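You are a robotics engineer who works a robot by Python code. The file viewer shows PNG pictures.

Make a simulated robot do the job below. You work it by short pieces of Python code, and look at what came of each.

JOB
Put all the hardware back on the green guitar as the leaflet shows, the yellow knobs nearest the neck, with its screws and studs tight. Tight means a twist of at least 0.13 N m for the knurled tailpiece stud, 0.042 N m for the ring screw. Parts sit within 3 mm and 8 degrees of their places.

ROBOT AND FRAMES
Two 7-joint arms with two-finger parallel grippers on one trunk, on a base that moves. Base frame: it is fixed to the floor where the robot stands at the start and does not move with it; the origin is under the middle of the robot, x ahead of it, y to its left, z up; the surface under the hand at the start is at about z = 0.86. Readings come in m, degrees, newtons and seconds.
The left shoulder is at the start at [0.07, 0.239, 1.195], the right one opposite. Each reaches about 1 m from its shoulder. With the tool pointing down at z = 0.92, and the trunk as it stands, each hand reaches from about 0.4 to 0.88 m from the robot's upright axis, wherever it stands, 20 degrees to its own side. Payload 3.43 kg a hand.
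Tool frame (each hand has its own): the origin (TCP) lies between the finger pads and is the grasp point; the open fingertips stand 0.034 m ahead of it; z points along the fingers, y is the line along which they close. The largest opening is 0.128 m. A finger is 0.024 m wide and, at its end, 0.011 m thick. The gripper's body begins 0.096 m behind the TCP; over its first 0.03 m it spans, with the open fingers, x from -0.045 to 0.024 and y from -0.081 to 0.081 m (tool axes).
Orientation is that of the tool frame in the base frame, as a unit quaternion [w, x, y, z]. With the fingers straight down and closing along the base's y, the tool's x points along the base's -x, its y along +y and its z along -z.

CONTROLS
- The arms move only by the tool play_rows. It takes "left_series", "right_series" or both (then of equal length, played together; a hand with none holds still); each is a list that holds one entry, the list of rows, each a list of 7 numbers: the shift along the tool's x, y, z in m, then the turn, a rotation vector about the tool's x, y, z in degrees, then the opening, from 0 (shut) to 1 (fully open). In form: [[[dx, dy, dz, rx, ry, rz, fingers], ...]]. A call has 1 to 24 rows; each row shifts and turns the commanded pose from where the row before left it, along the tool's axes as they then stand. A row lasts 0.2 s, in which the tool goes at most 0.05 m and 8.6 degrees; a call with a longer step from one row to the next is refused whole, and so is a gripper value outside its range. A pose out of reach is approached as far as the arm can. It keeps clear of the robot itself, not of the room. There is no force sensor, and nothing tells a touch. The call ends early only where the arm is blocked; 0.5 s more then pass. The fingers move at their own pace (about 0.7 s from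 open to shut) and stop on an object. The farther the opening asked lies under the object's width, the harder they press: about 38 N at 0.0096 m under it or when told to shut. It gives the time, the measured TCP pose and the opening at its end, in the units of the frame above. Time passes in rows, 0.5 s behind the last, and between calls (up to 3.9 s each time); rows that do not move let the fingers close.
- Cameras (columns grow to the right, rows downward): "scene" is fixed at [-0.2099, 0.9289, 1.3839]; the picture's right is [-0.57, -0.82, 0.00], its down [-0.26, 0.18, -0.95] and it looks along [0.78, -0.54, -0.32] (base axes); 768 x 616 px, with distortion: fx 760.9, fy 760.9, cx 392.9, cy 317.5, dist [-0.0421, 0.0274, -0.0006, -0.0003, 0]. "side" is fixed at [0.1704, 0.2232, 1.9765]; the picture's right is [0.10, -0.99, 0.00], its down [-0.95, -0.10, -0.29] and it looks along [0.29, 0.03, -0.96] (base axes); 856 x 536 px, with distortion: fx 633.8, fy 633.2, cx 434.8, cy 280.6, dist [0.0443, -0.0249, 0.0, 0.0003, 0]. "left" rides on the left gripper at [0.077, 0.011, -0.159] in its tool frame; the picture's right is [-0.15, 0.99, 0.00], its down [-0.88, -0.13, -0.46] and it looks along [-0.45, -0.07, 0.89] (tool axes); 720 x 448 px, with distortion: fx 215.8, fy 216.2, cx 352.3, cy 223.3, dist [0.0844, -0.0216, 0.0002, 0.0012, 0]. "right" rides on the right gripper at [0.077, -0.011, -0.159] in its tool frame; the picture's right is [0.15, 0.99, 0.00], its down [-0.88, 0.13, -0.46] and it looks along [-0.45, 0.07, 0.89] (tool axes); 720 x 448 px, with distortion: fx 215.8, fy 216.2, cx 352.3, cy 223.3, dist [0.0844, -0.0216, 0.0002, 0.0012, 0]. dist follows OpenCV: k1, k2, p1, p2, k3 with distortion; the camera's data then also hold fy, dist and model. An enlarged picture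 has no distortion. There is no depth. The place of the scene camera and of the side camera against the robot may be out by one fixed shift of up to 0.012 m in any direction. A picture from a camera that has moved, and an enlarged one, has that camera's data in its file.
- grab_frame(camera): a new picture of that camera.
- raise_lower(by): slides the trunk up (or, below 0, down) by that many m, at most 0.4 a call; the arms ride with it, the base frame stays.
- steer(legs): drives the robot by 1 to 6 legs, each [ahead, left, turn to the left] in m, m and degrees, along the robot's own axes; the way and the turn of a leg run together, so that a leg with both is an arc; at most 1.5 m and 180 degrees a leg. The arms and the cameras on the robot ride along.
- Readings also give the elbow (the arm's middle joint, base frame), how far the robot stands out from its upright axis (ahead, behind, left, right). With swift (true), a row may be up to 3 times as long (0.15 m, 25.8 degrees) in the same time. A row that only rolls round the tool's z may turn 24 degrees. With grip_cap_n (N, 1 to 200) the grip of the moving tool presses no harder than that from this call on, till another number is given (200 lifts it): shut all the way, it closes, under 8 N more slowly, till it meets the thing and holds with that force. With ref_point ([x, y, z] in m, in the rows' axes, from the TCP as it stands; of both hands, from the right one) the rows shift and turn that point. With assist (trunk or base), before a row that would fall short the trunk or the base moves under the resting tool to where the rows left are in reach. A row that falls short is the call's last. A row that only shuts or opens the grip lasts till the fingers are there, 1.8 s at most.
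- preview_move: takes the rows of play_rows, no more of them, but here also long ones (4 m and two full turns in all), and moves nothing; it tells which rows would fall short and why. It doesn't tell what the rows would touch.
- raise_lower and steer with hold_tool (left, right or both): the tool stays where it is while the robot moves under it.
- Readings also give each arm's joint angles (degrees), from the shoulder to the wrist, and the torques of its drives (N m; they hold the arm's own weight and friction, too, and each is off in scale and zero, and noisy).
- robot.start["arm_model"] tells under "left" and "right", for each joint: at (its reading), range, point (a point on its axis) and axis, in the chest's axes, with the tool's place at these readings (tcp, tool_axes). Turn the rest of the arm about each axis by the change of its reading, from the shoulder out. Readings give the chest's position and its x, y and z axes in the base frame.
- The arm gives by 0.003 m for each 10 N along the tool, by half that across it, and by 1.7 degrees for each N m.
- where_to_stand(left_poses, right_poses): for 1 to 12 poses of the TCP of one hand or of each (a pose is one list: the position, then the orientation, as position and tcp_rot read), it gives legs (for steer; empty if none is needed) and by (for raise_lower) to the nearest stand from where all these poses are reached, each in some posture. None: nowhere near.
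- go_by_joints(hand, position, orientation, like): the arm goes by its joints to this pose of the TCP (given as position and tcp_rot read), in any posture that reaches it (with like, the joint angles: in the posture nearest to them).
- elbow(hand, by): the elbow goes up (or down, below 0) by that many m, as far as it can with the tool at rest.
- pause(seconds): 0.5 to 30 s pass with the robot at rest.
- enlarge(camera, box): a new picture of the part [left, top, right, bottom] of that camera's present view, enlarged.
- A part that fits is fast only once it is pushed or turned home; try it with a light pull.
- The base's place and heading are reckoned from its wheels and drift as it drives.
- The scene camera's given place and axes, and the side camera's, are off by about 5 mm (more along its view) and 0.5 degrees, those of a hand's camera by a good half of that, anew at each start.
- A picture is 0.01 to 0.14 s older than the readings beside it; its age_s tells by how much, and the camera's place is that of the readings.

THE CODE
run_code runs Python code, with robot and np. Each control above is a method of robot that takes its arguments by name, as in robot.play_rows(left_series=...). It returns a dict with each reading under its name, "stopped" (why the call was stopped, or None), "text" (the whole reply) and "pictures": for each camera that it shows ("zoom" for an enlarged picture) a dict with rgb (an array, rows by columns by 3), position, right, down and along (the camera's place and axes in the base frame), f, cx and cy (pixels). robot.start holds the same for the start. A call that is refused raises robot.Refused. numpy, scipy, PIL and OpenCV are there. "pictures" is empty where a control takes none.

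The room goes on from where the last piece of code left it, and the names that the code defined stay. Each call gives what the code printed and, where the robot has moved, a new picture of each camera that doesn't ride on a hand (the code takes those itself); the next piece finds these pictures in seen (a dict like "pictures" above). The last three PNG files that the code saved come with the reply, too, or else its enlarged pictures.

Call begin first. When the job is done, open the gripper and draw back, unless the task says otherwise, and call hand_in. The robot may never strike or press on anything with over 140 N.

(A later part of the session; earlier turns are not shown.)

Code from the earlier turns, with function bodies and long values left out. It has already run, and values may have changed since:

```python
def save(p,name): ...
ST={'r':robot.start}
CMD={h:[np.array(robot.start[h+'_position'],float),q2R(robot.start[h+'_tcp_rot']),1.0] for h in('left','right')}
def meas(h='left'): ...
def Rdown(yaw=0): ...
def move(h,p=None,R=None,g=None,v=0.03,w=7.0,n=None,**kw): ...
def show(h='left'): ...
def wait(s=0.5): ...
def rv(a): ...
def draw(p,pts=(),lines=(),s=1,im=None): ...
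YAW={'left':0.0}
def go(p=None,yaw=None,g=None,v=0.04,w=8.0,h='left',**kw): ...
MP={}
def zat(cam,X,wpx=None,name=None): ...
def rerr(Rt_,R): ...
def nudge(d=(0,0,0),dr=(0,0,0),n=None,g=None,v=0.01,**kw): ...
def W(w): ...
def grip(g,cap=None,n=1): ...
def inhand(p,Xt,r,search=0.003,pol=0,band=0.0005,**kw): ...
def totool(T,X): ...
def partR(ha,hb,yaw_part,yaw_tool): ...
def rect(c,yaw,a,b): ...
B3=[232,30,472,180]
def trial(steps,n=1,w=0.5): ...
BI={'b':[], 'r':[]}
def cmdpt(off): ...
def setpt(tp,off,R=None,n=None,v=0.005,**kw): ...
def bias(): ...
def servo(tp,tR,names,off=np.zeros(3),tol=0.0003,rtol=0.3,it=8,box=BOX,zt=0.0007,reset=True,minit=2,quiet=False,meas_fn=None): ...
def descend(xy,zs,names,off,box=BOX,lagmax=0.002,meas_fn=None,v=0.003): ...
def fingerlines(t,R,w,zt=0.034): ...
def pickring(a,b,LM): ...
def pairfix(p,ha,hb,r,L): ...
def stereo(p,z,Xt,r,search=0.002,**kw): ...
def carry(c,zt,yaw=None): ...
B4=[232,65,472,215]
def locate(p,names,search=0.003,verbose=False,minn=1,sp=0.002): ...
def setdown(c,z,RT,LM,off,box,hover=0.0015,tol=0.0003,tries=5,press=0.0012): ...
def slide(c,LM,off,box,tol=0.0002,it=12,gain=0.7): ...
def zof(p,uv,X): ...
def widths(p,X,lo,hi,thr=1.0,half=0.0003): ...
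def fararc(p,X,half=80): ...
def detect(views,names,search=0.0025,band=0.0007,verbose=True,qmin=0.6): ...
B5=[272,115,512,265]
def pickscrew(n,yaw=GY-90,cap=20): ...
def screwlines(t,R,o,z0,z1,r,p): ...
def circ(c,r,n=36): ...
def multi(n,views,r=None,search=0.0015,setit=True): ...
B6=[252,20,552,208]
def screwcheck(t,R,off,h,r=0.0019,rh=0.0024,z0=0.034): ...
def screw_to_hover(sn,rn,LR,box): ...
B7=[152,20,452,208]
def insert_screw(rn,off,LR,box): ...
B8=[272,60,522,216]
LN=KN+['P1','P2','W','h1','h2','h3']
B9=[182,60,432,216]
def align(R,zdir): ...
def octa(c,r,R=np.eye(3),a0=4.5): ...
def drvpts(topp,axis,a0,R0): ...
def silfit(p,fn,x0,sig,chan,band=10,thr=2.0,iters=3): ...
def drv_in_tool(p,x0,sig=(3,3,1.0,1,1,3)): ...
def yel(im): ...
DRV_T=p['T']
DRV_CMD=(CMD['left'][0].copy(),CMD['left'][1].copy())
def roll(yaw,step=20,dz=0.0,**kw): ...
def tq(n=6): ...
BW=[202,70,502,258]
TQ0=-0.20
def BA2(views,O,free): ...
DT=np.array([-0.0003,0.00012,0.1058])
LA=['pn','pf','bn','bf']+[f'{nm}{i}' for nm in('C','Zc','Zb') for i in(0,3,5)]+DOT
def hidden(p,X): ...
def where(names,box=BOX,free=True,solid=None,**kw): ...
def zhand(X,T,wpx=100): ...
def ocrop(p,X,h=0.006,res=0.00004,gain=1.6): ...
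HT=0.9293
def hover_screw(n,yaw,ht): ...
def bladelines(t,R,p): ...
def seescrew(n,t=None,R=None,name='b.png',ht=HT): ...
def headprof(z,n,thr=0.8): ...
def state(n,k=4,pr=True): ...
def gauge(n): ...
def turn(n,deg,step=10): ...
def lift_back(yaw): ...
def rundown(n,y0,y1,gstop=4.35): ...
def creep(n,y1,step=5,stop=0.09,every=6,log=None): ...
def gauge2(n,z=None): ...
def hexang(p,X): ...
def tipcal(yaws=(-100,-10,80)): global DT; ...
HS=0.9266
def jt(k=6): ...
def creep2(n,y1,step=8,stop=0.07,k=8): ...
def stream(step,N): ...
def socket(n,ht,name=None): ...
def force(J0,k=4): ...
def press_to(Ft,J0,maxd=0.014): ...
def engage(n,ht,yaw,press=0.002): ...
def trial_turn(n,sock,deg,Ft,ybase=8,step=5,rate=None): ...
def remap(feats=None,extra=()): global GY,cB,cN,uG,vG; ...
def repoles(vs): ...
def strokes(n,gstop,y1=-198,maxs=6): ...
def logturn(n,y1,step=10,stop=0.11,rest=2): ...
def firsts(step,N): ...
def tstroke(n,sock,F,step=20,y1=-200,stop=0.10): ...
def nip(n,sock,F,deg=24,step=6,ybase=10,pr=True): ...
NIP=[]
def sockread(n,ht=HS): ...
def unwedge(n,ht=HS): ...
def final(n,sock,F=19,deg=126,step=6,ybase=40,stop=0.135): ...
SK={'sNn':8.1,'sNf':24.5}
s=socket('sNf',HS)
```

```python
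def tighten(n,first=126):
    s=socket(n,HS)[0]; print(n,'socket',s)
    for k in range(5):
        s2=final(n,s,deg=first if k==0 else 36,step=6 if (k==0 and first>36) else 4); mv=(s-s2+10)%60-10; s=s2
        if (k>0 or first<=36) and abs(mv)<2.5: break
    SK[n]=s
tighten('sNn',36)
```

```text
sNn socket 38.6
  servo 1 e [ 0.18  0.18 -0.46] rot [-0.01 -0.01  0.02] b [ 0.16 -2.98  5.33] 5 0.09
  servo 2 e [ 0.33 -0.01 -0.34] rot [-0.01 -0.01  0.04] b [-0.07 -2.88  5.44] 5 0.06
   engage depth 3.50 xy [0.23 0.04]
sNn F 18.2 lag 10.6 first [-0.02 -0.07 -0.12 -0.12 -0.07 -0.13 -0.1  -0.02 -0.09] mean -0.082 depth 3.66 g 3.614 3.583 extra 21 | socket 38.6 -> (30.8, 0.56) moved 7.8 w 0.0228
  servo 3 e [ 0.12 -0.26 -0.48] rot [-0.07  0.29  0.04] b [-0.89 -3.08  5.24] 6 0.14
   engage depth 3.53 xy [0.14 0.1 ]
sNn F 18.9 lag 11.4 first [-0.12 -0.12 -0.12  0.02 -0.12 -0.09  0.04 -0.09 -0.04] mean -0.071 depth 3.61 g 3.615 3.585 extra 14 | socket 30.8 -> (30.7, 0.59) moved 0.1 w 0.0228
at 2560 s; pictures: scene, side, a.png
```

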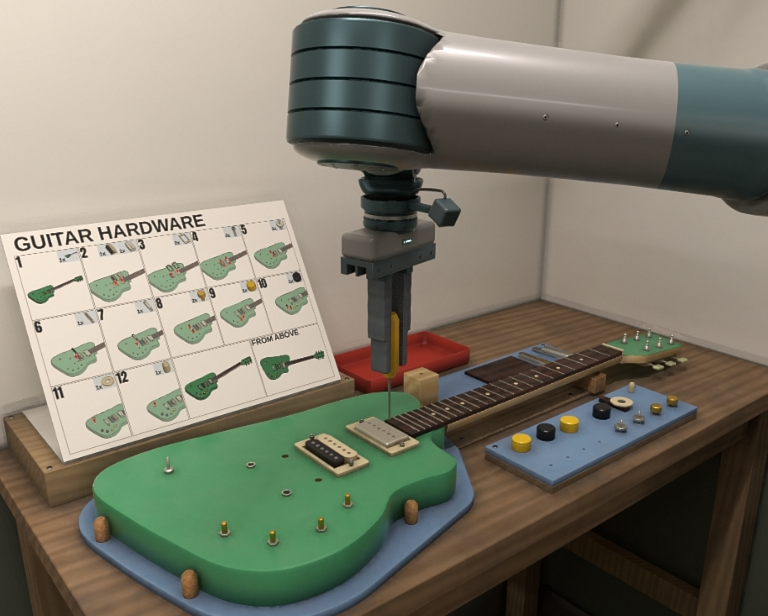

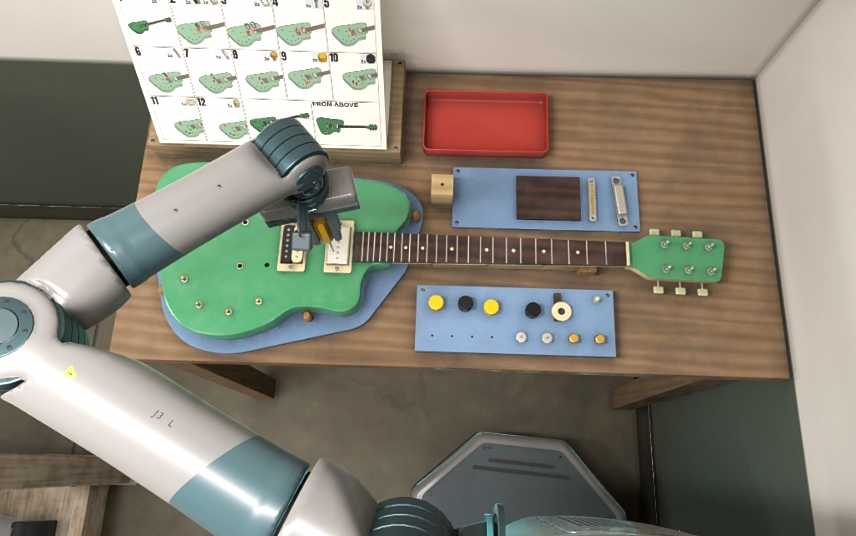

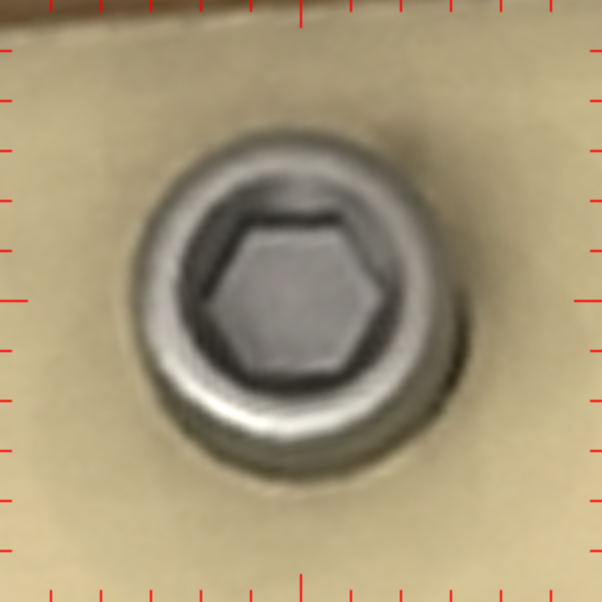

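```python
DT[2]-=0.0007
nudge([0,0,0.02]); go(np.r_[MP['sNn']['X'][:2]+[0.0,0.0],1.075]); wait()
tipcal((-150,-60,30,110)); print(DT)
go([0.56,0.43,1.10],20); wait(); vs=remap(); repoles([zat('scene',[0.525,0.465,0.928]),zat('side',[0.525,0.465,0.928])])
n='sBn'; roll(71); s=socket(n,HT,'a.png'); print(s,'g',gauge2(n))
```

```text
-150 [(-1.55, 7.2), (-0.75, 3.6), (-0.4, 1.7), (1.8, 6.7)] (48.24, 0.125)
-60 [(-1.6, 8.2), (-0.45, 3.0), (-0.1, 1.5), (1.45, 7.1)] (58.21999999999999, -0.07500000000000007)
30 [(-2.0, 7.6), (-1.15, 3.2), (-0.8, 1.4), (0.6, 0.8), (1.4, 6.5)] (49.4, -0.30000000000000004)
110 [(-1.95, 7.2), (-0.35, 1.7), (0.0, 1.1), (1.35, 7.7)] (55.440000000000005, -0.29999999999999993)
shift [ 0.2443 -0.0136] res [0.1021 0.1675 0.0733 0.1705]
[0.0009 0.     0.1051]
guitar shift mm, mrad [ 0.03 -0.02 -0.03] n 14 ['bf', 'bn', 'd1', 'd2', 'd3', 'pf', 'pn'] res 0.3
few C0
Zc0 [-0.01  0.    0.12] 11 0.58
(3.2, 0.63) g 6.508991734461436
at 2581 s; pictures: scene, side, b.png, a.png
```

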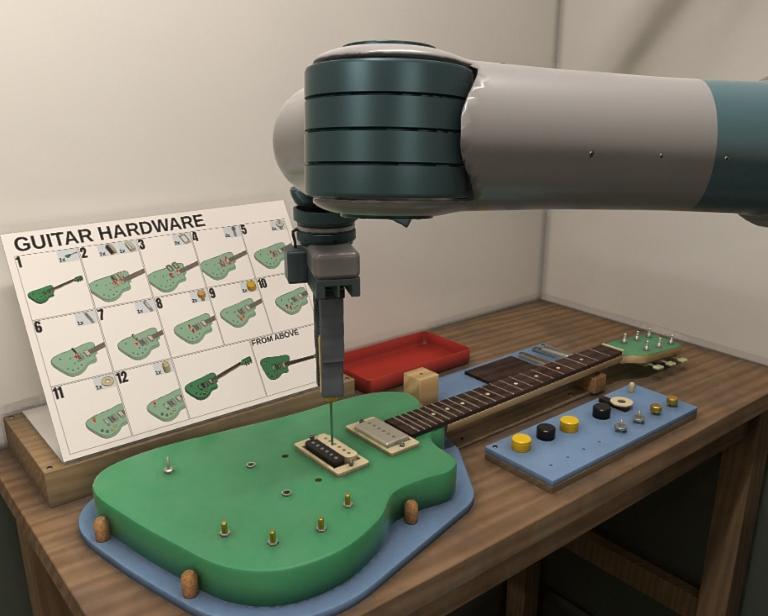

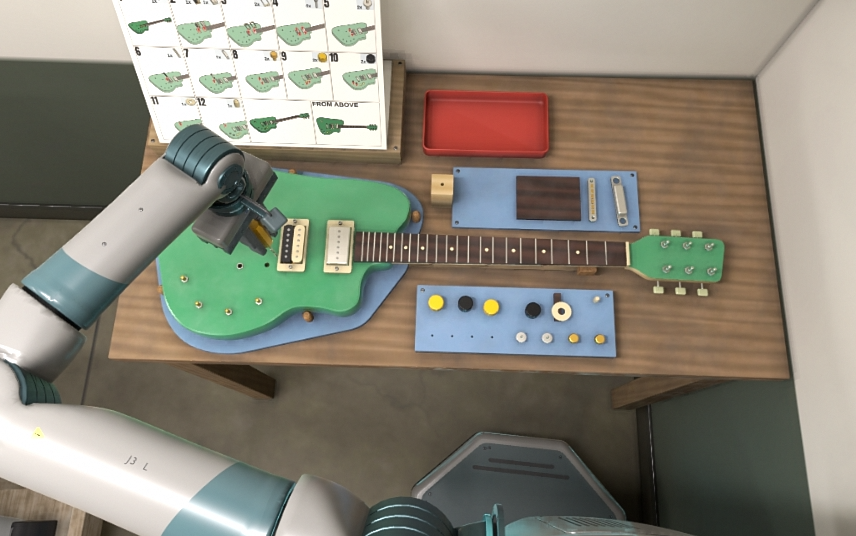

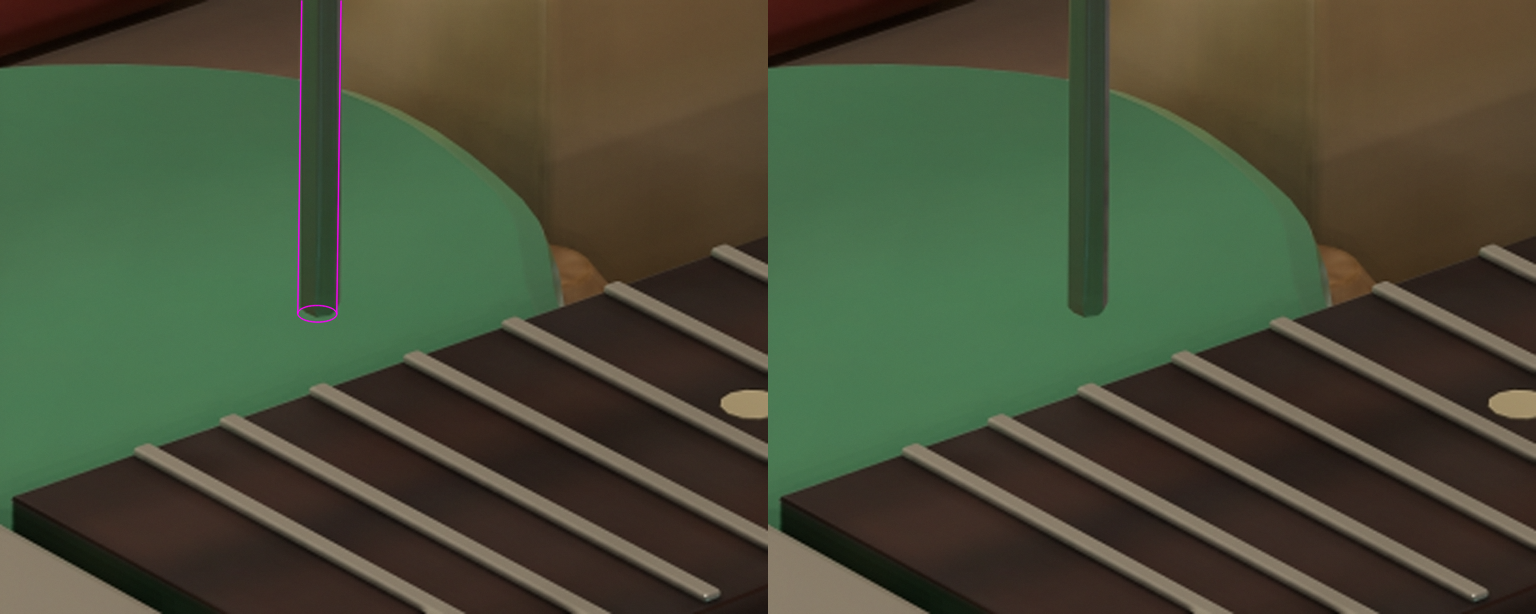

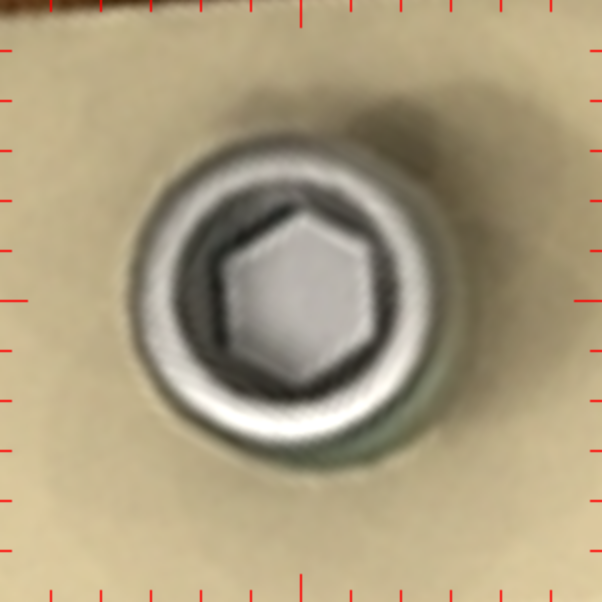

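```python
n='sBn'; show()
assert engage(n,HT,70.7); state(n,2)
print(strokes(n,3.85)); z=seescrew(n,name='b.png')
```

```text
left t 2580.8 pos [0.4882 0.5243 1.0561] err mm [ 1.7886 -3.3757  4.1   ] rot err [-0.19  0.18 -0.51] w 0.0228 J [113.0, 79.1, -119.7, 109.2, 91.5, -81.9, 98.6]
  servo 1 e [-0.21  0.01  0.01] rot [ 0.11 -0.24 -0.01] b [ 0.06 -3.26  4.85] 6 0.4
  servo 4 e [-0.4  -0.51 -0.58] rot [-0.21  0.02 -0.04] b [ 0.45 -2.72  5.71] 6 0.44
   engage depth 2.67 xy [0.36 0.17]
yaw 72.0 act 70.7 tipz 0.9266 xy [0.36 0.17] lag 1.8 tq -0.035 w 0.0228 J7 103.5 6
yaw -28.0 act -29.1 tipz 0.9265 xy [0.02 0.05] lag 1.9 tq -0.017 w 0.0228 J7 3.5 4
yaw -128.0 act -129.2 tipz 0.9261 xy [0.12 0.  ] lag 1.7 tq -0.043 w 0.0228 J7 -96.8 14
yaw -198.0 act 160.8 tipz 0.9259 xy [ 0.21 -0.01] lag 1.7 tq 0.010 w 0.0228 J7 -166.6 12
gauge 6.479 -> 6.012 in 270 deg
  servo 4 e [ 0.32 -0.15 -0.33] rot [ 0.11 -0.14 -0.19] b [ 0.67 -2.13  5.72] 11 0.64
   engage depth 2.72 xy [ 0.18 -0.05]
yaw 5.5 act 3.8 tipz 0.9259 xy [0.13 0.11] lag 1.7 tq 0.003 w 0.0228 J7 36.5 7
yaw -94.5 act -96.3 tipz 0.9258 xy [0.04 0.05] lag 1.9 tq 0.040 w 0.0228 J7 -63.5 11
yaw -194.5 act 164.1 tipz 0.9254 xy [0.21 0.01] lag 1.7 tq -0.003 w 0.0228 J7 -163.3 13
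yaw -198.0 act 160.4 tipz 0.9254 xy [ 0.2  -0.04] lag 1.6 tq 0.007 w 0.0228 J7 -167.2 12
gauge 6.013 -> 5.432 in 304 deg
  servo 1 e [0.08 0.1  0.29] rot [ 0.38  0.32 -0.18] b [ 0.51 -2.19  6.22] 11 0.37
  servo 4 e [-0.24  0.37  0.39] rot [-0.17  0.15 -0.11] b [ 1.26 -2.77  5.89] 11 0.52
   engage depth 2.77 xy [ 0.25 -0.09]
yaw 5.4 act 4.0 tipz 0.9253 xy [ 0.05 -0.02] lag 1.8 tq -0.010 w 0.0228 J7 37.0 7
yaw -94.6 act -96.0 tipz 0.9253 xy [0.03 0.09] lag 1.9 tq 0.003 w 0.0228 J7 -63.3 11
yaw -194.6 act 164.0 tipz 0.9248 xy [0.21 0.  ] lag 1.6 tq -0.027 w 0.0228 J7 -163.4 13
yaw -198.0 act 160.8 tipz 0.9250 xy [ 0.28 -0.05] lag 1.8 tq -0.037 w 0.0228 J7 -166.1 12
gauge 5.433 -> 4.841 in 303 deg
  servo 4 e [ 0.06 -0.27 -0.41] rot [ 0.2   0.01 -0.13] b [ 0.48 -2.54  6.97] 11 0.54
   engage depth 2.65 xy [ 0.22 -0.13]
yaw 5.6 act 4.2 tipz 0.9247 xy [-0.01 -0.05] lag 1.8 tq -0.033 w 0.0228 J7 36.8 7
yaw -94.4 act -95.8 tipz 0.9246 xy [0.03 0.13] lag 1.9 tq -0.017 w 0.0228 J7 -63.2 11
yaw -194.4 act 164.3 tipz 0.9243 xy [ 0.29 -0.01] lag 1.7 tq -0.010 w 0.0228 J7 -163.1 13
yaw -198.0 act 160.9 tipz 0.9243 xy [ 0.29 -0.01] lag 1.7 tq -0.013 w 0.0228 J7 -166.5 13
gauge 4.842 -> 4.257 in 304 deg
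  servo 4 e [ 0.46  0.18 -0.04] rot [-0.02  0.09  0.02] b [ 0.15 -3.24  7.24] 11 0.4
   engage depth 2.77 xy [ 0.26 -0.13]
yaw 5.4 act 4.0 tipz 0.9241 xy [0.02 0.03] lag 1.7 tq -0.027 w 0.0228 J7 36.6 7
yaw -94.6 act -95.9 tipz 0.9240 xy [0.07 0.15] lag 1.8 tq -0.040 w 0.0228 J7 -63.6 11
yaw -103.9 act -105.3 tipz 0.9241 xy [0.07 0.16] lag 1.9 tq -0.040 w 0.0228 J7 -72.8 11
gauge 4.257 -> 3.826 in 209 deg
3.826694849599409
at 2717 s; pictures: scene, side, b.png
```

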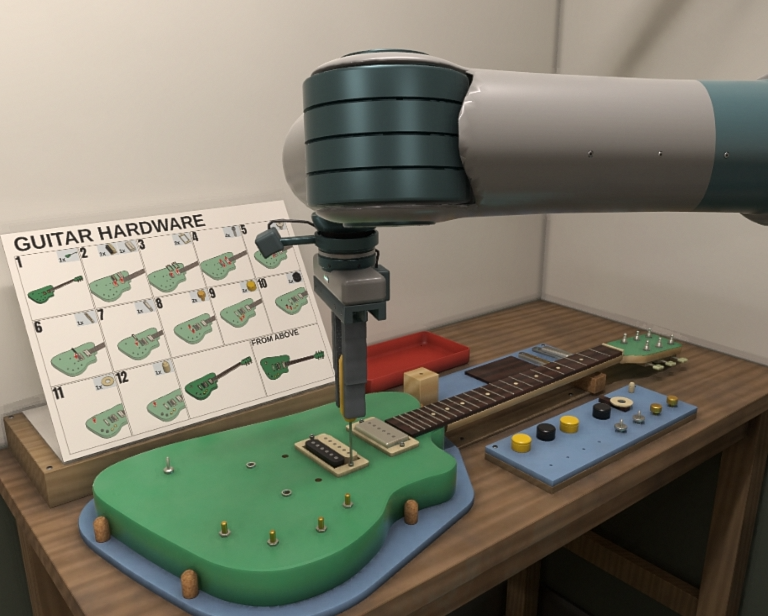

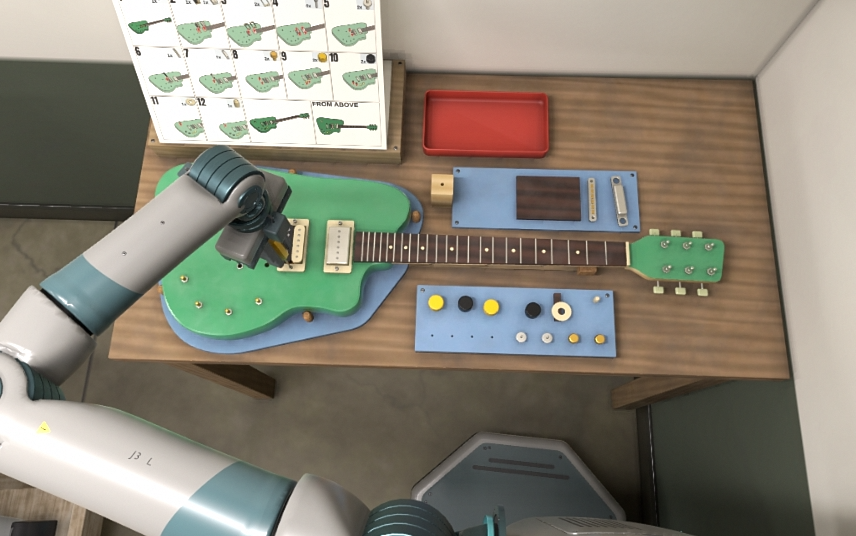

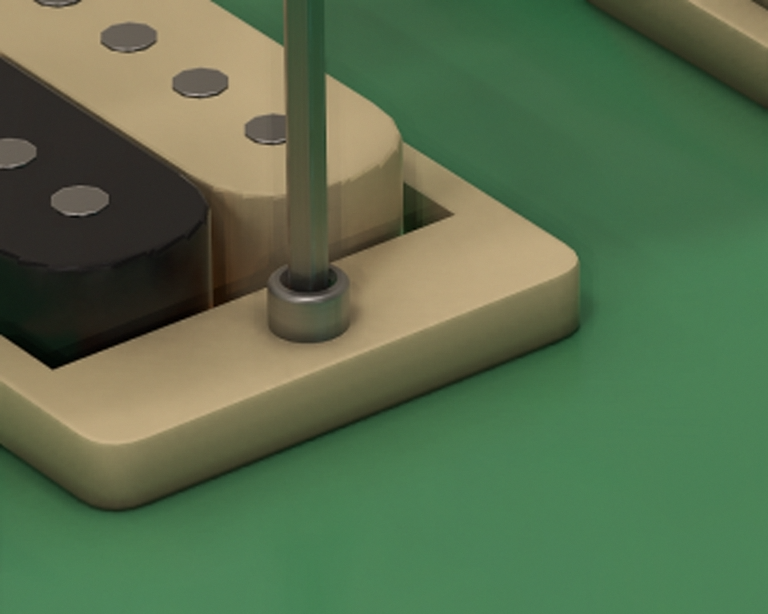

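```python
n='sBn'; print(unwedge(n)); roll(20); tighten(n,180)
```

```text
14
sBn socket 15.0
  servo 4 e [ 0.34 -0.34  0.04] rot [ 0.13 -0.14 -0.52] b [-0.17 -2.87  7.29] 5 0.66
   engage depth 2.48 xy [ 0.27 -0.03]
sBn F 17.8 lag 11.4 first [ 0.    0.01 -0.04 -0.02 -0.01 -0.04 -0.06 -0.02 -0.05 -0.06 -0.02 -0.09 -0.07 -0.06 -0.08 -0.04 -0.05 -0.04 -0.11 -0.05 -0.15 -0.05 -0.06 -0.05 -0.1  -0.07
 -0.09 -0.13 -0.11 -0.06] mean -0.059 depth 2.86 g 3.668 3.689 extra 21 | socket 15.0 -> (39.8, 0.58) moved 35.2 w 0.0228
  servo 4 e [-1.06  0.13  0.48] rot [ 0.11  0.22 -0.09] b [ 2.46 -3.46  6.94] 5 0.18
   engage depth 2.67 xy [0.09 0.11]
sBn F 18.0 lag 10.2 first [-0.13 -0.08 -0.1  -0.15 -0.09 -0.13 -0.09 -0.14 -0.09] mean -0.111 depth 2.95 g 3.652 3.621 extra 0 | socket 39.8 -> (16.5, 0.6) moved 23.3 w 0.0228
  servo 4 e [-0.14  0.2   0.35] rot [ 0.18  0.11 -0.01] b [ 1.21 -2.97  7.07] 5 0.48
   engage depth 2.72 xy [-0.08 -0.06]
sBn F 18.4 lag 11.3 first [-0.04 -0.11 -0.04 -0.03 -0.07 -0.17 -0.05 -0.08 -0.04] mean -0.070 depth 3.14 g 3.648 3.666 extra 14 | socket 16.5 -> (1.6, 0.58) moved 14.9 w 0.0228
  servo 2 e [-0.33 -0.01 -0.1 ] rot [-0.1   0.02 -0.16] b [ 0.96 -2.58  7.55] 6 0.39
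   engage depth 2.67 xy [ 0.22 -0.07]
sBn F 17.8 lag 11.7 first [-0.08 -0.06 -0.03 -0.15 -0.08 -0.12 -0.11 -0.05 -0.16] mean -0.093 depth 2.92 g 3.646 3.609 extra 28 | socket 1.6 -> (48.6, 0.54) moved 13.0 w 0.0228
  servo 4 e [-0.77 -0.7  -0.29] rot [-0.02  0.11 -0.2 ] b [ 1.89 -1.67  7.51] 5 0.5
   engage depth 2.55 xy [0.17 0.04]
sBn F 17.6 lag 10.7 first [-0.1  -0.09 -0.1  -0.11 -0.01 -0.13  0.01 -0.1  -0.08] mean -0.079 depth 3.10 g 3.645 3.612 extra 7 | socket 48.6 -> (51.2, 0.54) moved -2.6 w 0.0228
at 2946 s; pictures: scene, side, a.png
```

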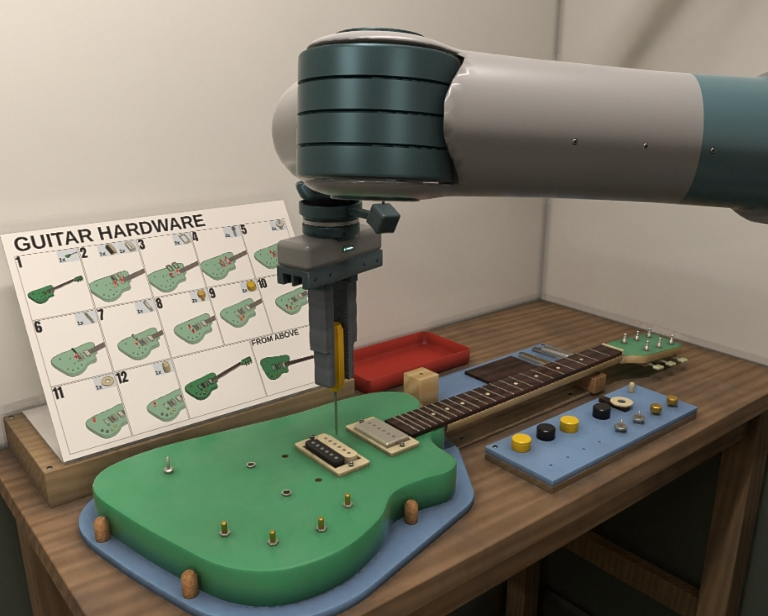

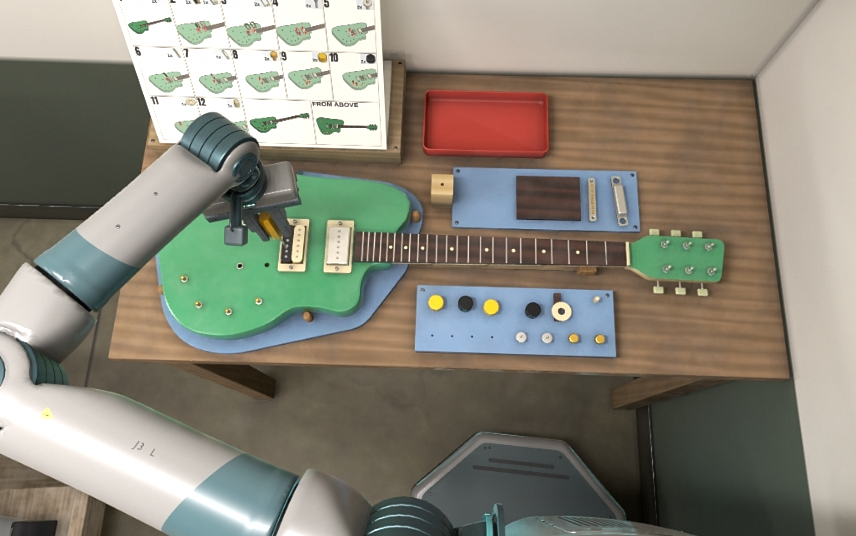

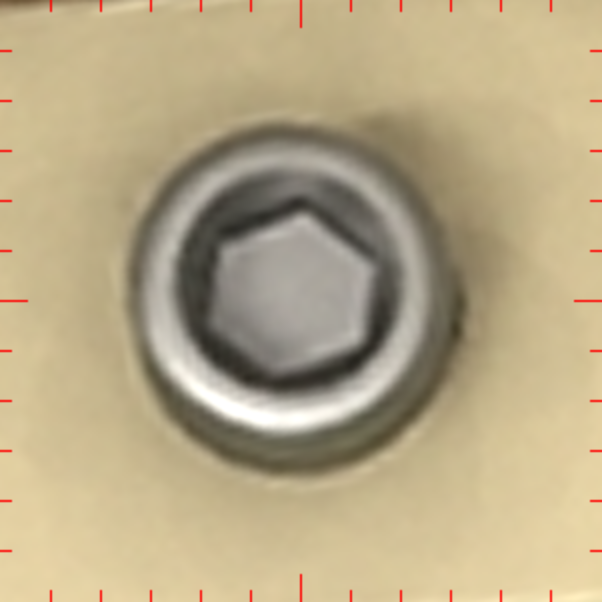

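```python
n='sBf'; nudge([0,0,0.01]); roll(71); s=socket(n,HT,'a.png'); print(s,'g',gauge2(n)); show()
assert engage(n,HT,(s[0]+7.5-70+30)%60-30+70); state(n,2)
print(strokes(n,3.9)); z=seescrew(n,name='b.png')
```

```text
(3.9, 0.53) g 6.541872445525819
left t 2950.9 pos [0.5747 0.5302 1.0589] err mm [ 3.2723 -3.6009  6.9   ] rot err [ 0.05 -0.05 -0.23] w 0.0228 J [110.3, 67.8, -120.8, 93.4, 96.7, -77.7, 92.3]
  servo 4 e [ 0.03 -0.19  1.  ] rot [ 0.11  0.2  -0.11] b [ 1.72 -3.43  7.7 ] 11 0.83
   engage depth 2.84 xy [0.11 0.02]
yaw 73.1 act 71.5 tipz 0.9264 xy [0.11 0.02] lag 1.6 tq 0.015 w 0.0228 J7 98.2 11
yaw -26.9 act -28.6 tipz 0.9261 xy [0.06 0.08] lag 1.5 tq -0.013 w 0.0228 J7 -2.7 14
yaw -126.9 act -128.5 tipz 0.9261 xy [0.11 0.08] lag 1.7 tq 0.033 w 0.0228 J7 -102.2 5
yaw -198.0 act 160.6 tipz 0.9255 xy [0.38 0.02] lag 1.2 tq 0.037 w 0.0228 J7 -172.3 4
gauge 6.523 -> 6.030 in 271 deg
  servo 1 e [ 0.31  0.23 -0.32] rot [ 0.15 -0.02  0.1 ] b [ 1.24 -2.81  8.94] 9 0.96
  servo 4 e [-0.39  0.03  0.39] rot [0.09 0.01 0.18] b [ 1.56 -3.06  8.25] 9 0.99
   engage depth 2.90 xy [ 0.18 -0.  ]
yaw 5.6 act 3.9 tipz 0.9255 xy [0.05 0.04] lag 1.4 tq -0.047 w 0.0228 J7 30.9 13
yaw -94.4 act -96.2 tipz 0.9257 xy [0.08 0.12] lag 1.7 tq -0.027 w 0.0228 J7 -69.3 8
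yaw -194.4 act 163.7 tipz 0.9249 xy [0.34 0.02] lag 1.2 tq -0.000 w 0.0228 J7 -169.0 4
yaw -198.0 act 160.7 tipz 0.9248 xy [ 0.38 -0.04] lag 1.1 tq 0.003 w 0.0228 J7 -171.8 4
gauge 6.029 -> 5.461 in 304 deg
  servo 2 e [0.14 0.37 0.46] rot [ 0.1  -0.03  0.1 ] b [ 2.   -3.96  8.73] 10 0.88
   engage depth 2.90 xy [ 0.19 -0.06]
yaw 5.6 act 4.0 tipz 0.9250 xy [0.03 0.05] lag 1.5 tq 0.013 w 0.0228 J7 30.9 13
yaw -94.4 act -96.2 tipz 0.9250 xy [0.06 0.14] lag 1.6 tq 0.007 w 0.0228 J7 -69.6 8
yaw -194.4 act 163.8 tipz 0.9243 xy [0.41 0.  ] lag 1.1 tq -0.017 w 0.0228 J7 -169.3 4
yaw -198.0 act 160.6 tipz 0.9242 xy [ 0.44 -0.02] lag 1.1 tq -0.030 w 0.0228 J7 -172.1 4
gauge 5.461 -> 4.882 in 304 deg
  servo 4 e [-0.25  0.72 -0.1 ] rot [-0.14  0.25 -0.12] b [ 2.64 -3.99  9.67] 10 0.7
   engage depth 2.94 xy [ 0.22 -0.09]
yaw 5.7 act 4.1 tipz 0.9244 xy [-0.02  0.06] lag 1.4 tq -0.020 w 0.0228 J7 31.4 13
yaw -94.3 act -96.2 tipz 0.9244 xy [0.05 0.23] lag 1.6 tq -0.003 w 0.0228 J7 -69.1 8
yaw -194.3 act 164.1 tipz 0.9237 xy [0.44 0.06] lag 1.1 tq -0.030 w 0.0228 J7 -168.9 4
yaw -198.0 act 160.4 tipz 0.9236 xy [ 0.5  -0.02] lag 1.0 tq -0.033 w 0.0228 J7 -172.0 4
gauge 4.882 -> 4.300 in 304 deg
  servo 2 e [ 0.13 -0.1  -0.3 ] rot [ 0.1   0.45 -0.11] b [ 1.85 -3.05  9.7 ] 10 0.88
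   engage depth 2.75 xy [ 0.31 -0.1 ]
yaw 5.8 act 4.1 tipz 0.9238 xy [-0.04  0.01] lag 1.4 tq -0.003 w 0.0228 J7 31.3 13
yaw -94.2 act -96.0 tipz 0.9238 xy [0.03 0.24] lag 1.6 tq -0.020 w 0.0228 J7 -69.1 8
yaw -99.6 act -101.3 tipz 0.9236 xy [0.07 0.27] lag 1.4 tq -0.040 w 0.0228 J7 -74.4 8
gauge 4.299 -> 3.903 in 205 deg
3.903700222194758
at 3087 s; pictures: scene, side, a.png, b.png
```

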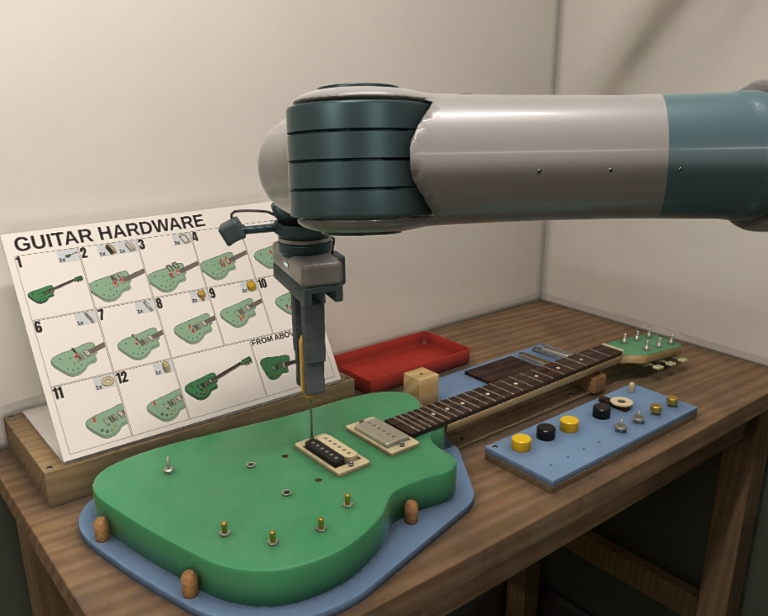

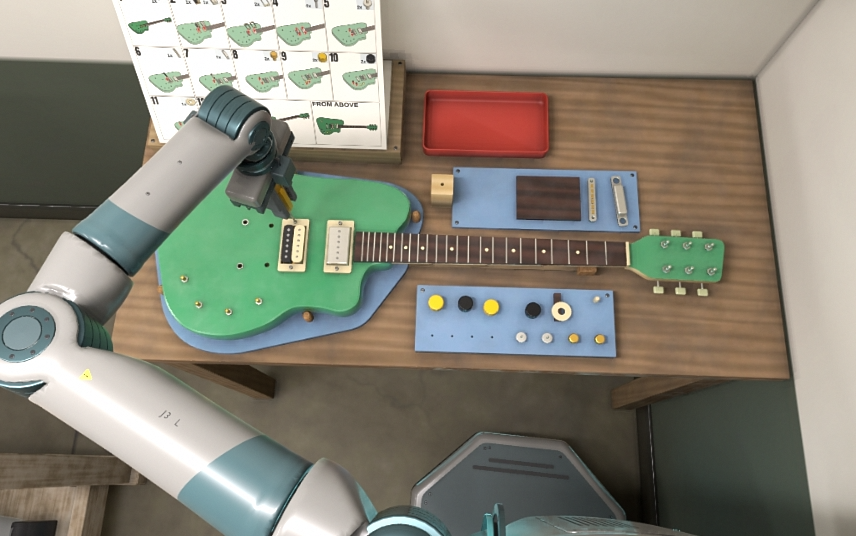

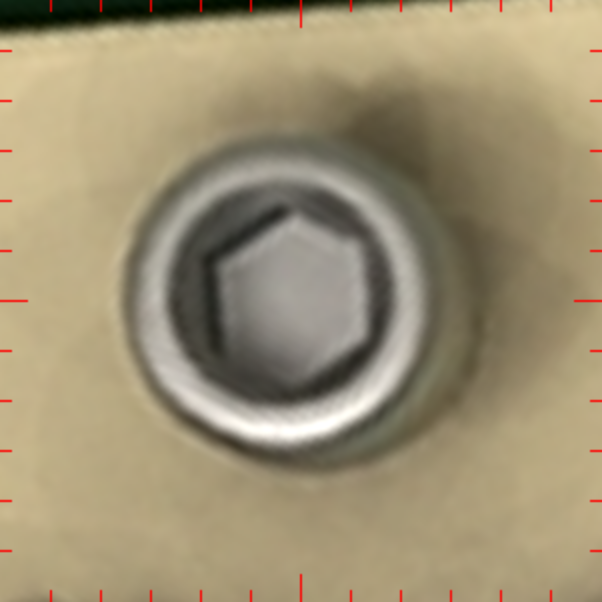

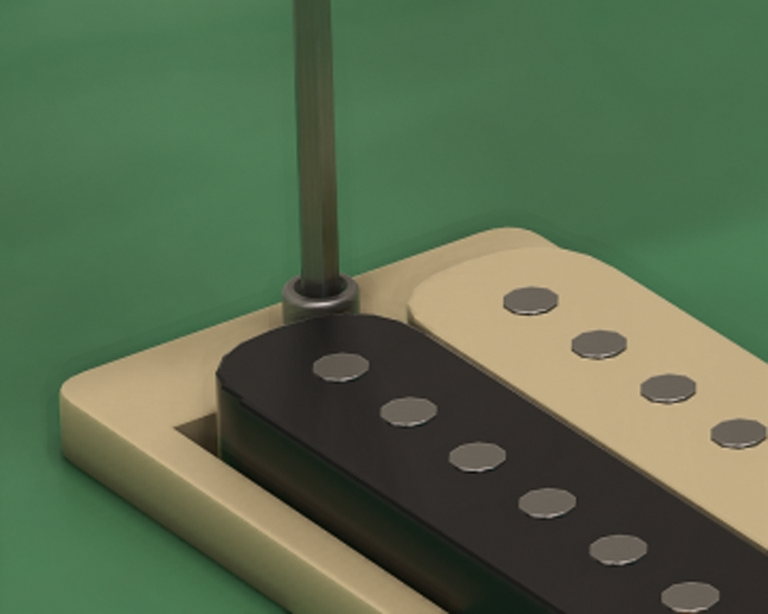

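```python
def resync(names=None,box=None):
    """set my copy of the command to where the free arm stands (mean over a few hops)"""
    B=[];Rr=[]
    for d in([0,0,0.003],[0.002,0.002,0],[-0.002,-0.002,0.002],[0,0,-0.003]):
        nudge(d); wait(); t,R=meas('left') if names is None else where(names,box)
        B.append(t-CMD['left'][0]); Rr.append(rerr(R,CMD['left'][1]))
    b=np.mean(B,0); r=np.mean(Rr,0); c=list(CMD['left']); c[0]=c[0]+b; c[1]=rv(np.radians(r))@c[1]; CMD['left']=type(CMD['left'])(c); YAW['left']+=r[2]
    BI['b']=[np.zeros(3)];BI['r']=[np.zeros(3)]; print('resync',(b*1e3).round(1),r.round(2))
n='sBf'; print(unwedge(n)); nudge([0,0,0.01]); roll(20); resync(); move('left',R=Rdown(YAW['left'])); wait(); show()
tighten(n,180)
```

```text
0
resync [ 1.8 -3.2  9.6] [ 0.09  0.16 -0.34]
left t 3097.8 pos [0.5624 0.5113 1.0494] err mm [0.25  0.025 0.7  ] rot err [-0.02  0.11  0.15] w 0.0228 J [95.5, 70.2, -101.0, 97.4, 91.0, -83.9, 46.8]
sBf socket 25.3
  servo 1 e [-0.21  0.34 -0.34] rot [-0.16  0.2  -0.01] b [ 0.24 -0.5   1.34] 14 0.72
  servo 4 e [ 0.06 -0.64  0.72] rot [-0.26  0.29 -0.01] b [0.09 0.2  0.45] 14 0.83
   engage depth 2.87 xy [0.14 0.1 ]
sBf F 18.0 lag 11.5 first [-0.07 -0.01 -0.07  0.06  0.03 -0.02  0.03 -0.05  0.03 -0.03  0.01 -0.04 -0.05 -0.04 -0.06 -0.01 -0.04 -0.03 -0.03 -0.02 -0.04 -0.05  0.03 -0.06 -0.1  -0.03
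 -0.1  -0.08 -0.07 -0.06] mean -0.032 depth 3.23 g 3.720 3.715 extra 14 | socket 25.3 -> (59.8, 0.5) moved 25.5 w 0.0228
  servo 1 e [ 0.22  0.03 -0.04] rot [-0.02 -0.13  0.1 ] b [-1.04 -0.22  0.83] 11 0.93
  servo 4 e [-0.   -0.44  0.05] rot [ 0.02 -0.13  0.05] b [-0.99  0.27  0.56] 11 0.82
   engage depth 3.07 xy [0.36 0.02]
sBf F 17.9 lag 12.2 first [-0.06 -0.01 -0.11 -0.03 -0.09 -0.08 -0.11 -0.07 -0.16] mean -0.080 depth 3.28 g 3.719 3.728 extra 0 | socket 59.8 -> (38.4, 0.54) moved 21.4 w 0.0228
  servo 2 e [-0.08 -0.29 -0.26] rot [-0.15  0.19 -0.09] b [-0.46  0.1   0.31] 12 0.68
   engage depth 3.30 xy [0.21 0.11]
sBf F 17.0 lag 13.0 first [-0.05 -0.04 -0.1  -0.11 -0.05 -0.11 -0.14 -0.11 -0.12] mean -0.092 depth 3.52 g 3.715 3.682 extra 28 | socket 38.4 -> (22.7, 0.44) moved 15.7 w 0.0228
  servo 4 e [ 0.28 -0.14 -0.05] rot [ 0.19  0.17 -0.01] b [0.41 0.51 0.42] 14 0.57
   engage depth 3.25 xy [ 0.13 -0.13]
sBf F 18.2 lag 11.5 first [-0.05 -0.04 -0.14 -0.08 -0.05 -0.07 -0.1  -0.13 -0.11] mean -0.086 depth 3.47 g 3.714 3.673 extra 28 | socket 22.7 -> (11.6, 0.45) moved 11.1 w 0.0228
  servo 1 e [-0.06 -0.09 -0.06] rot [0.24 0.05 0.2 ] b [ 0.53 -0.19  0.96] 13 0.44
  servo 4 e [-0.16 -0.07 -0.33] rot [-0.15  0.3   0.2 ] b [ 0.52 -0.25  1.04] 13 0.45
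   engage depth 3.33 xy [ 0.47 -0.02]
sBf F 17.9 lag 10.8 first [-0.09 -0.13 -0.04 -0.07 -0.06 -0.11 -0.06 -0.07 -0.05] mean -0.076 depth 3.68 g 3.717 3.673 extra 28 | socket 11.6 -> (3.0, 0.34) moved 8.6 w 0.0228
at 3327 s; pictures: scene, side, a.png
```

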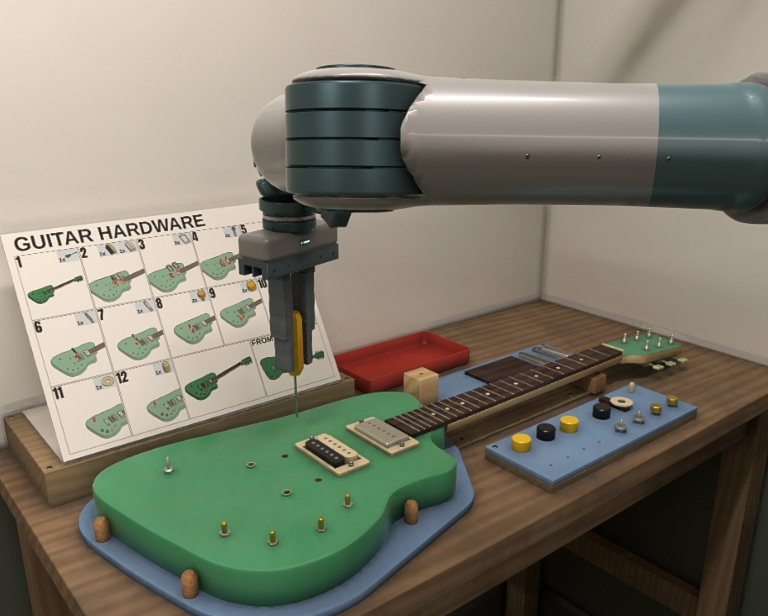

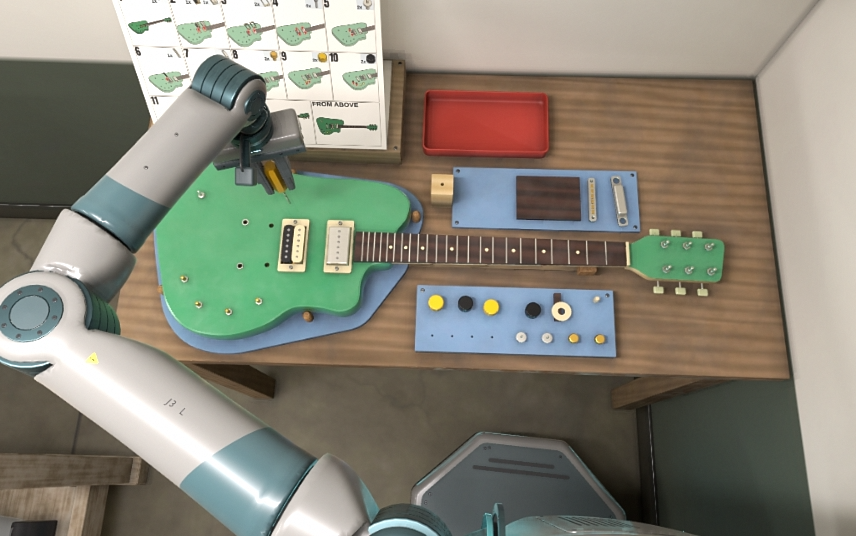

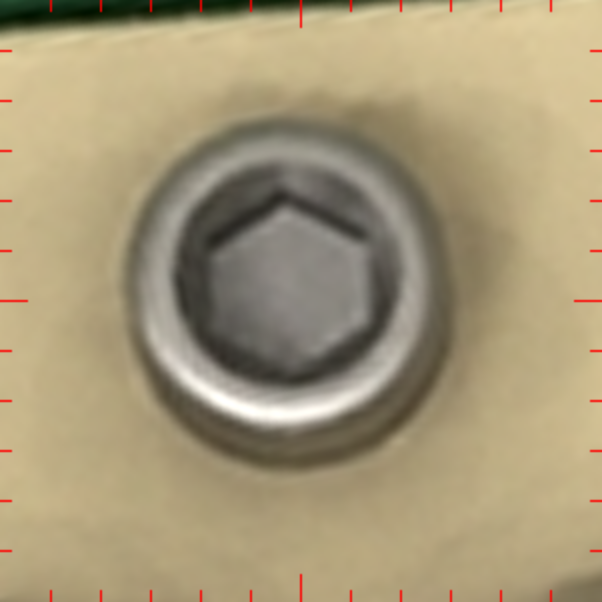

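```python
n='sBf'; s=SK[n]
for k in range(3):
    s2=final(n,s,deg=36,step=4); mv=(s-s2+10)%60-10; s=s2
    if mv<3: break
SK[n]=s
nudge([0,0,0.05],v=0.02); wait(); vs=remap(); print(DRV_CMD,DRV_T,MP['st'],LN,B3,B4,B5,B6,B7,B8,B9)
print([k for k in MP])
```

```text
servo 4 e [ 0.31  0.9  -0.47] rot [-0.08 -0.11  0.22] b [ 0.97 -0.72  0.51] 13 0.71
   engage depth 3.44 xy [ 0.26 -0.07]
sBf F 17.5 lag 10.8 first [-0.09 -0.14 -0.08 -0.07 -0.07 -0.12 -0.09 -0.02 -0.11] mean -0.088 depth 3.70 g 3.716 3.724 extra 14 | socket 3.0 -> (5.4, 0.35) moved -2.4 w 0.0228
guitar shift mm, mrad [ 0.06  0.   -0.16] n 14 ['bf', 'bn', 'd1', 'd2', 'd3', 'pf', 'pn'] res 0.27
(array([0.6645, 0.2556, 0.97  ]), array([[-0.951 ,  0.3091, -0.0049],
       [ 0.3089,  0.9508,  0.0217],
       [ 0.0114,  0.0191, -0.9998]])) (array([0.6643, 0.2555, 0.9699]), array([[-0.9511,  0.3087, -0.0105],
       [ 0.3085,  0.9511,  0.0176],
       [ 0.0154,  0.0135, -0.9998]])) {'X': array([0.6637, 0.2576, 0.9207]), 'r': np.float64(0.003053312823909234)} ['Y1', 'K1', 'Y2', 'K2', 'P1', 'P2', 'W', 'h1', 'h2', 'h3'] [232, 30, 472, 180] [232, 65, 472, 215] [272, 115, 512, 265] [252, 20, 552, 208] [152, 20, 452, 208] [272, 60, 522, 216] [182, 60, 432, 216]
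['c1', 'c6', 'zc1', 'zc6', 'zb1', 'zb6', 'r1n', 'r1f', 'r2n', 'r2f', 'brn', 'brf', 'tpn', 'tpf', 'mf1', 'mf2', 'mf3', 'Y1', 'K1', 'Y2', 'K2', 'S1', 'S2', 'S3', 'S4', 'P1', 'P2', 'T1', 'T2', 'W', 'mn2', 'k1', 'k2', 'k3', 'k4', 'sw', 'sNn', 'sNf', 'sBn', 'sBf', 'pn', 'pf', 'bn', 'bf', 'h1', 'h2', 'h3', 'h4', 'st', 'C0', 'Zc0', 'Zb0', 'C1', 'Zc1', 'Zb1', 'C2', 'Zc2', 'Zb2', 'C3', 'Zc3', 'Zb3', 'C4', 'Zc4', 'Zb4', 'C5', 'Zc5', 'Zb5', 'd1', 'd2', 'd3']
at 3368 s; pictures: scene, side, a.png
```

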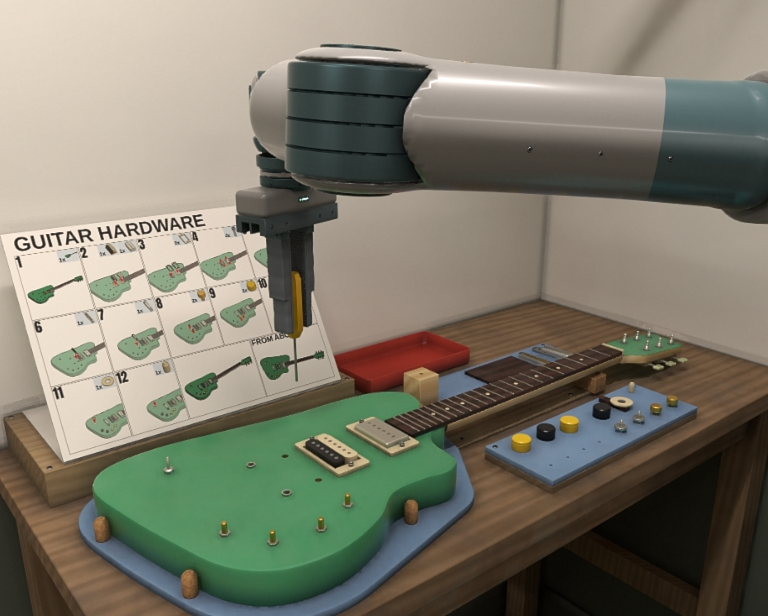

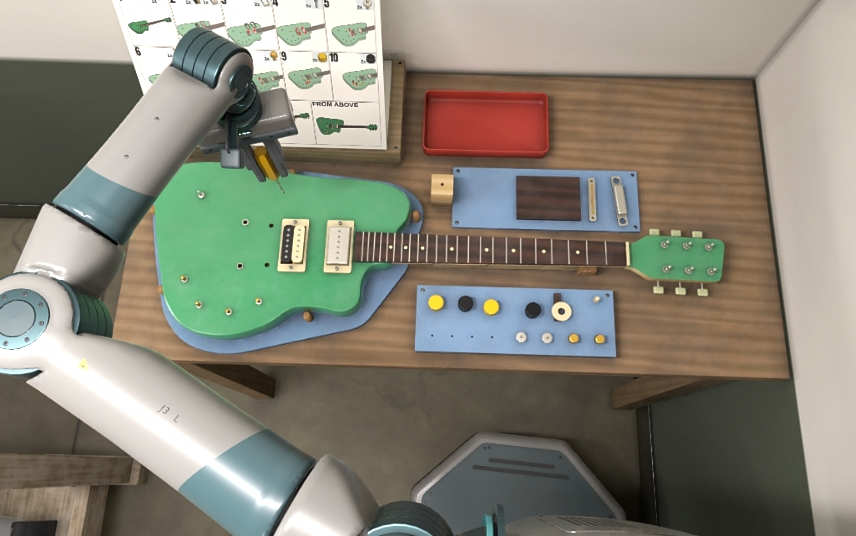

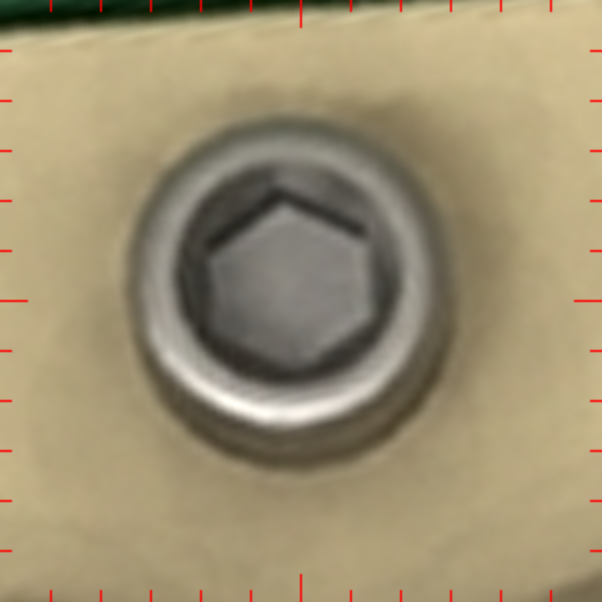

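```python
DT[2]=0.1045
go([0.57,0.30,1.10],-18); st=MP['st']['X']; setpt([st[0],st[1],0.99],DT,Rdown(-18),v=0.03); setpt([st[0],st[1],0.932],DT,v=0.02); wait(); show()
LS=['d1','d2','d3','Y1','K1','Y2','h1','h2','h3','mf1','mf2','C0','C3','C5','st']
t,R=where(LS,BW,verbose=True); print(t+R@DT-st, ST['p']['used'],ST['p']['resid'])
save(draw(ST['p'],pts=[MP[k]['X'] for k in LS]),'a.png')
z=zat('scene',st+[0,0,0.004],wpx=48); z2=zat('side',st+[0,0,0.004],wpx=48)
save(draw(z,lines=bladelines(t,R,z)+[circ(st,0.003)]),'b.png'); save(draw(z2,lines=bladelines(t,R,z2)+[circ(st,0.003)]),'c.png')
```

```text
left t 3373.5 pos [0.6673 0.2564 1.0382] err mm [ 2.7579 -0.9209  1.7   ] rot err [-0.23  0.04  0.39] w 0.0228 J [94.1, 39.6, -102.2, 89.7, 93.1, -80.1, 31.9]
0  mf1:[-0.4  0.1]q0.60 st:[-0.4  0.3]q1.00
[ 0.0016 -0.001   0.0116] ['mf1', 'st'] 0.1119463087380268
at 3373 s; pictures: scene, side, a.png, b.png, c.png
```

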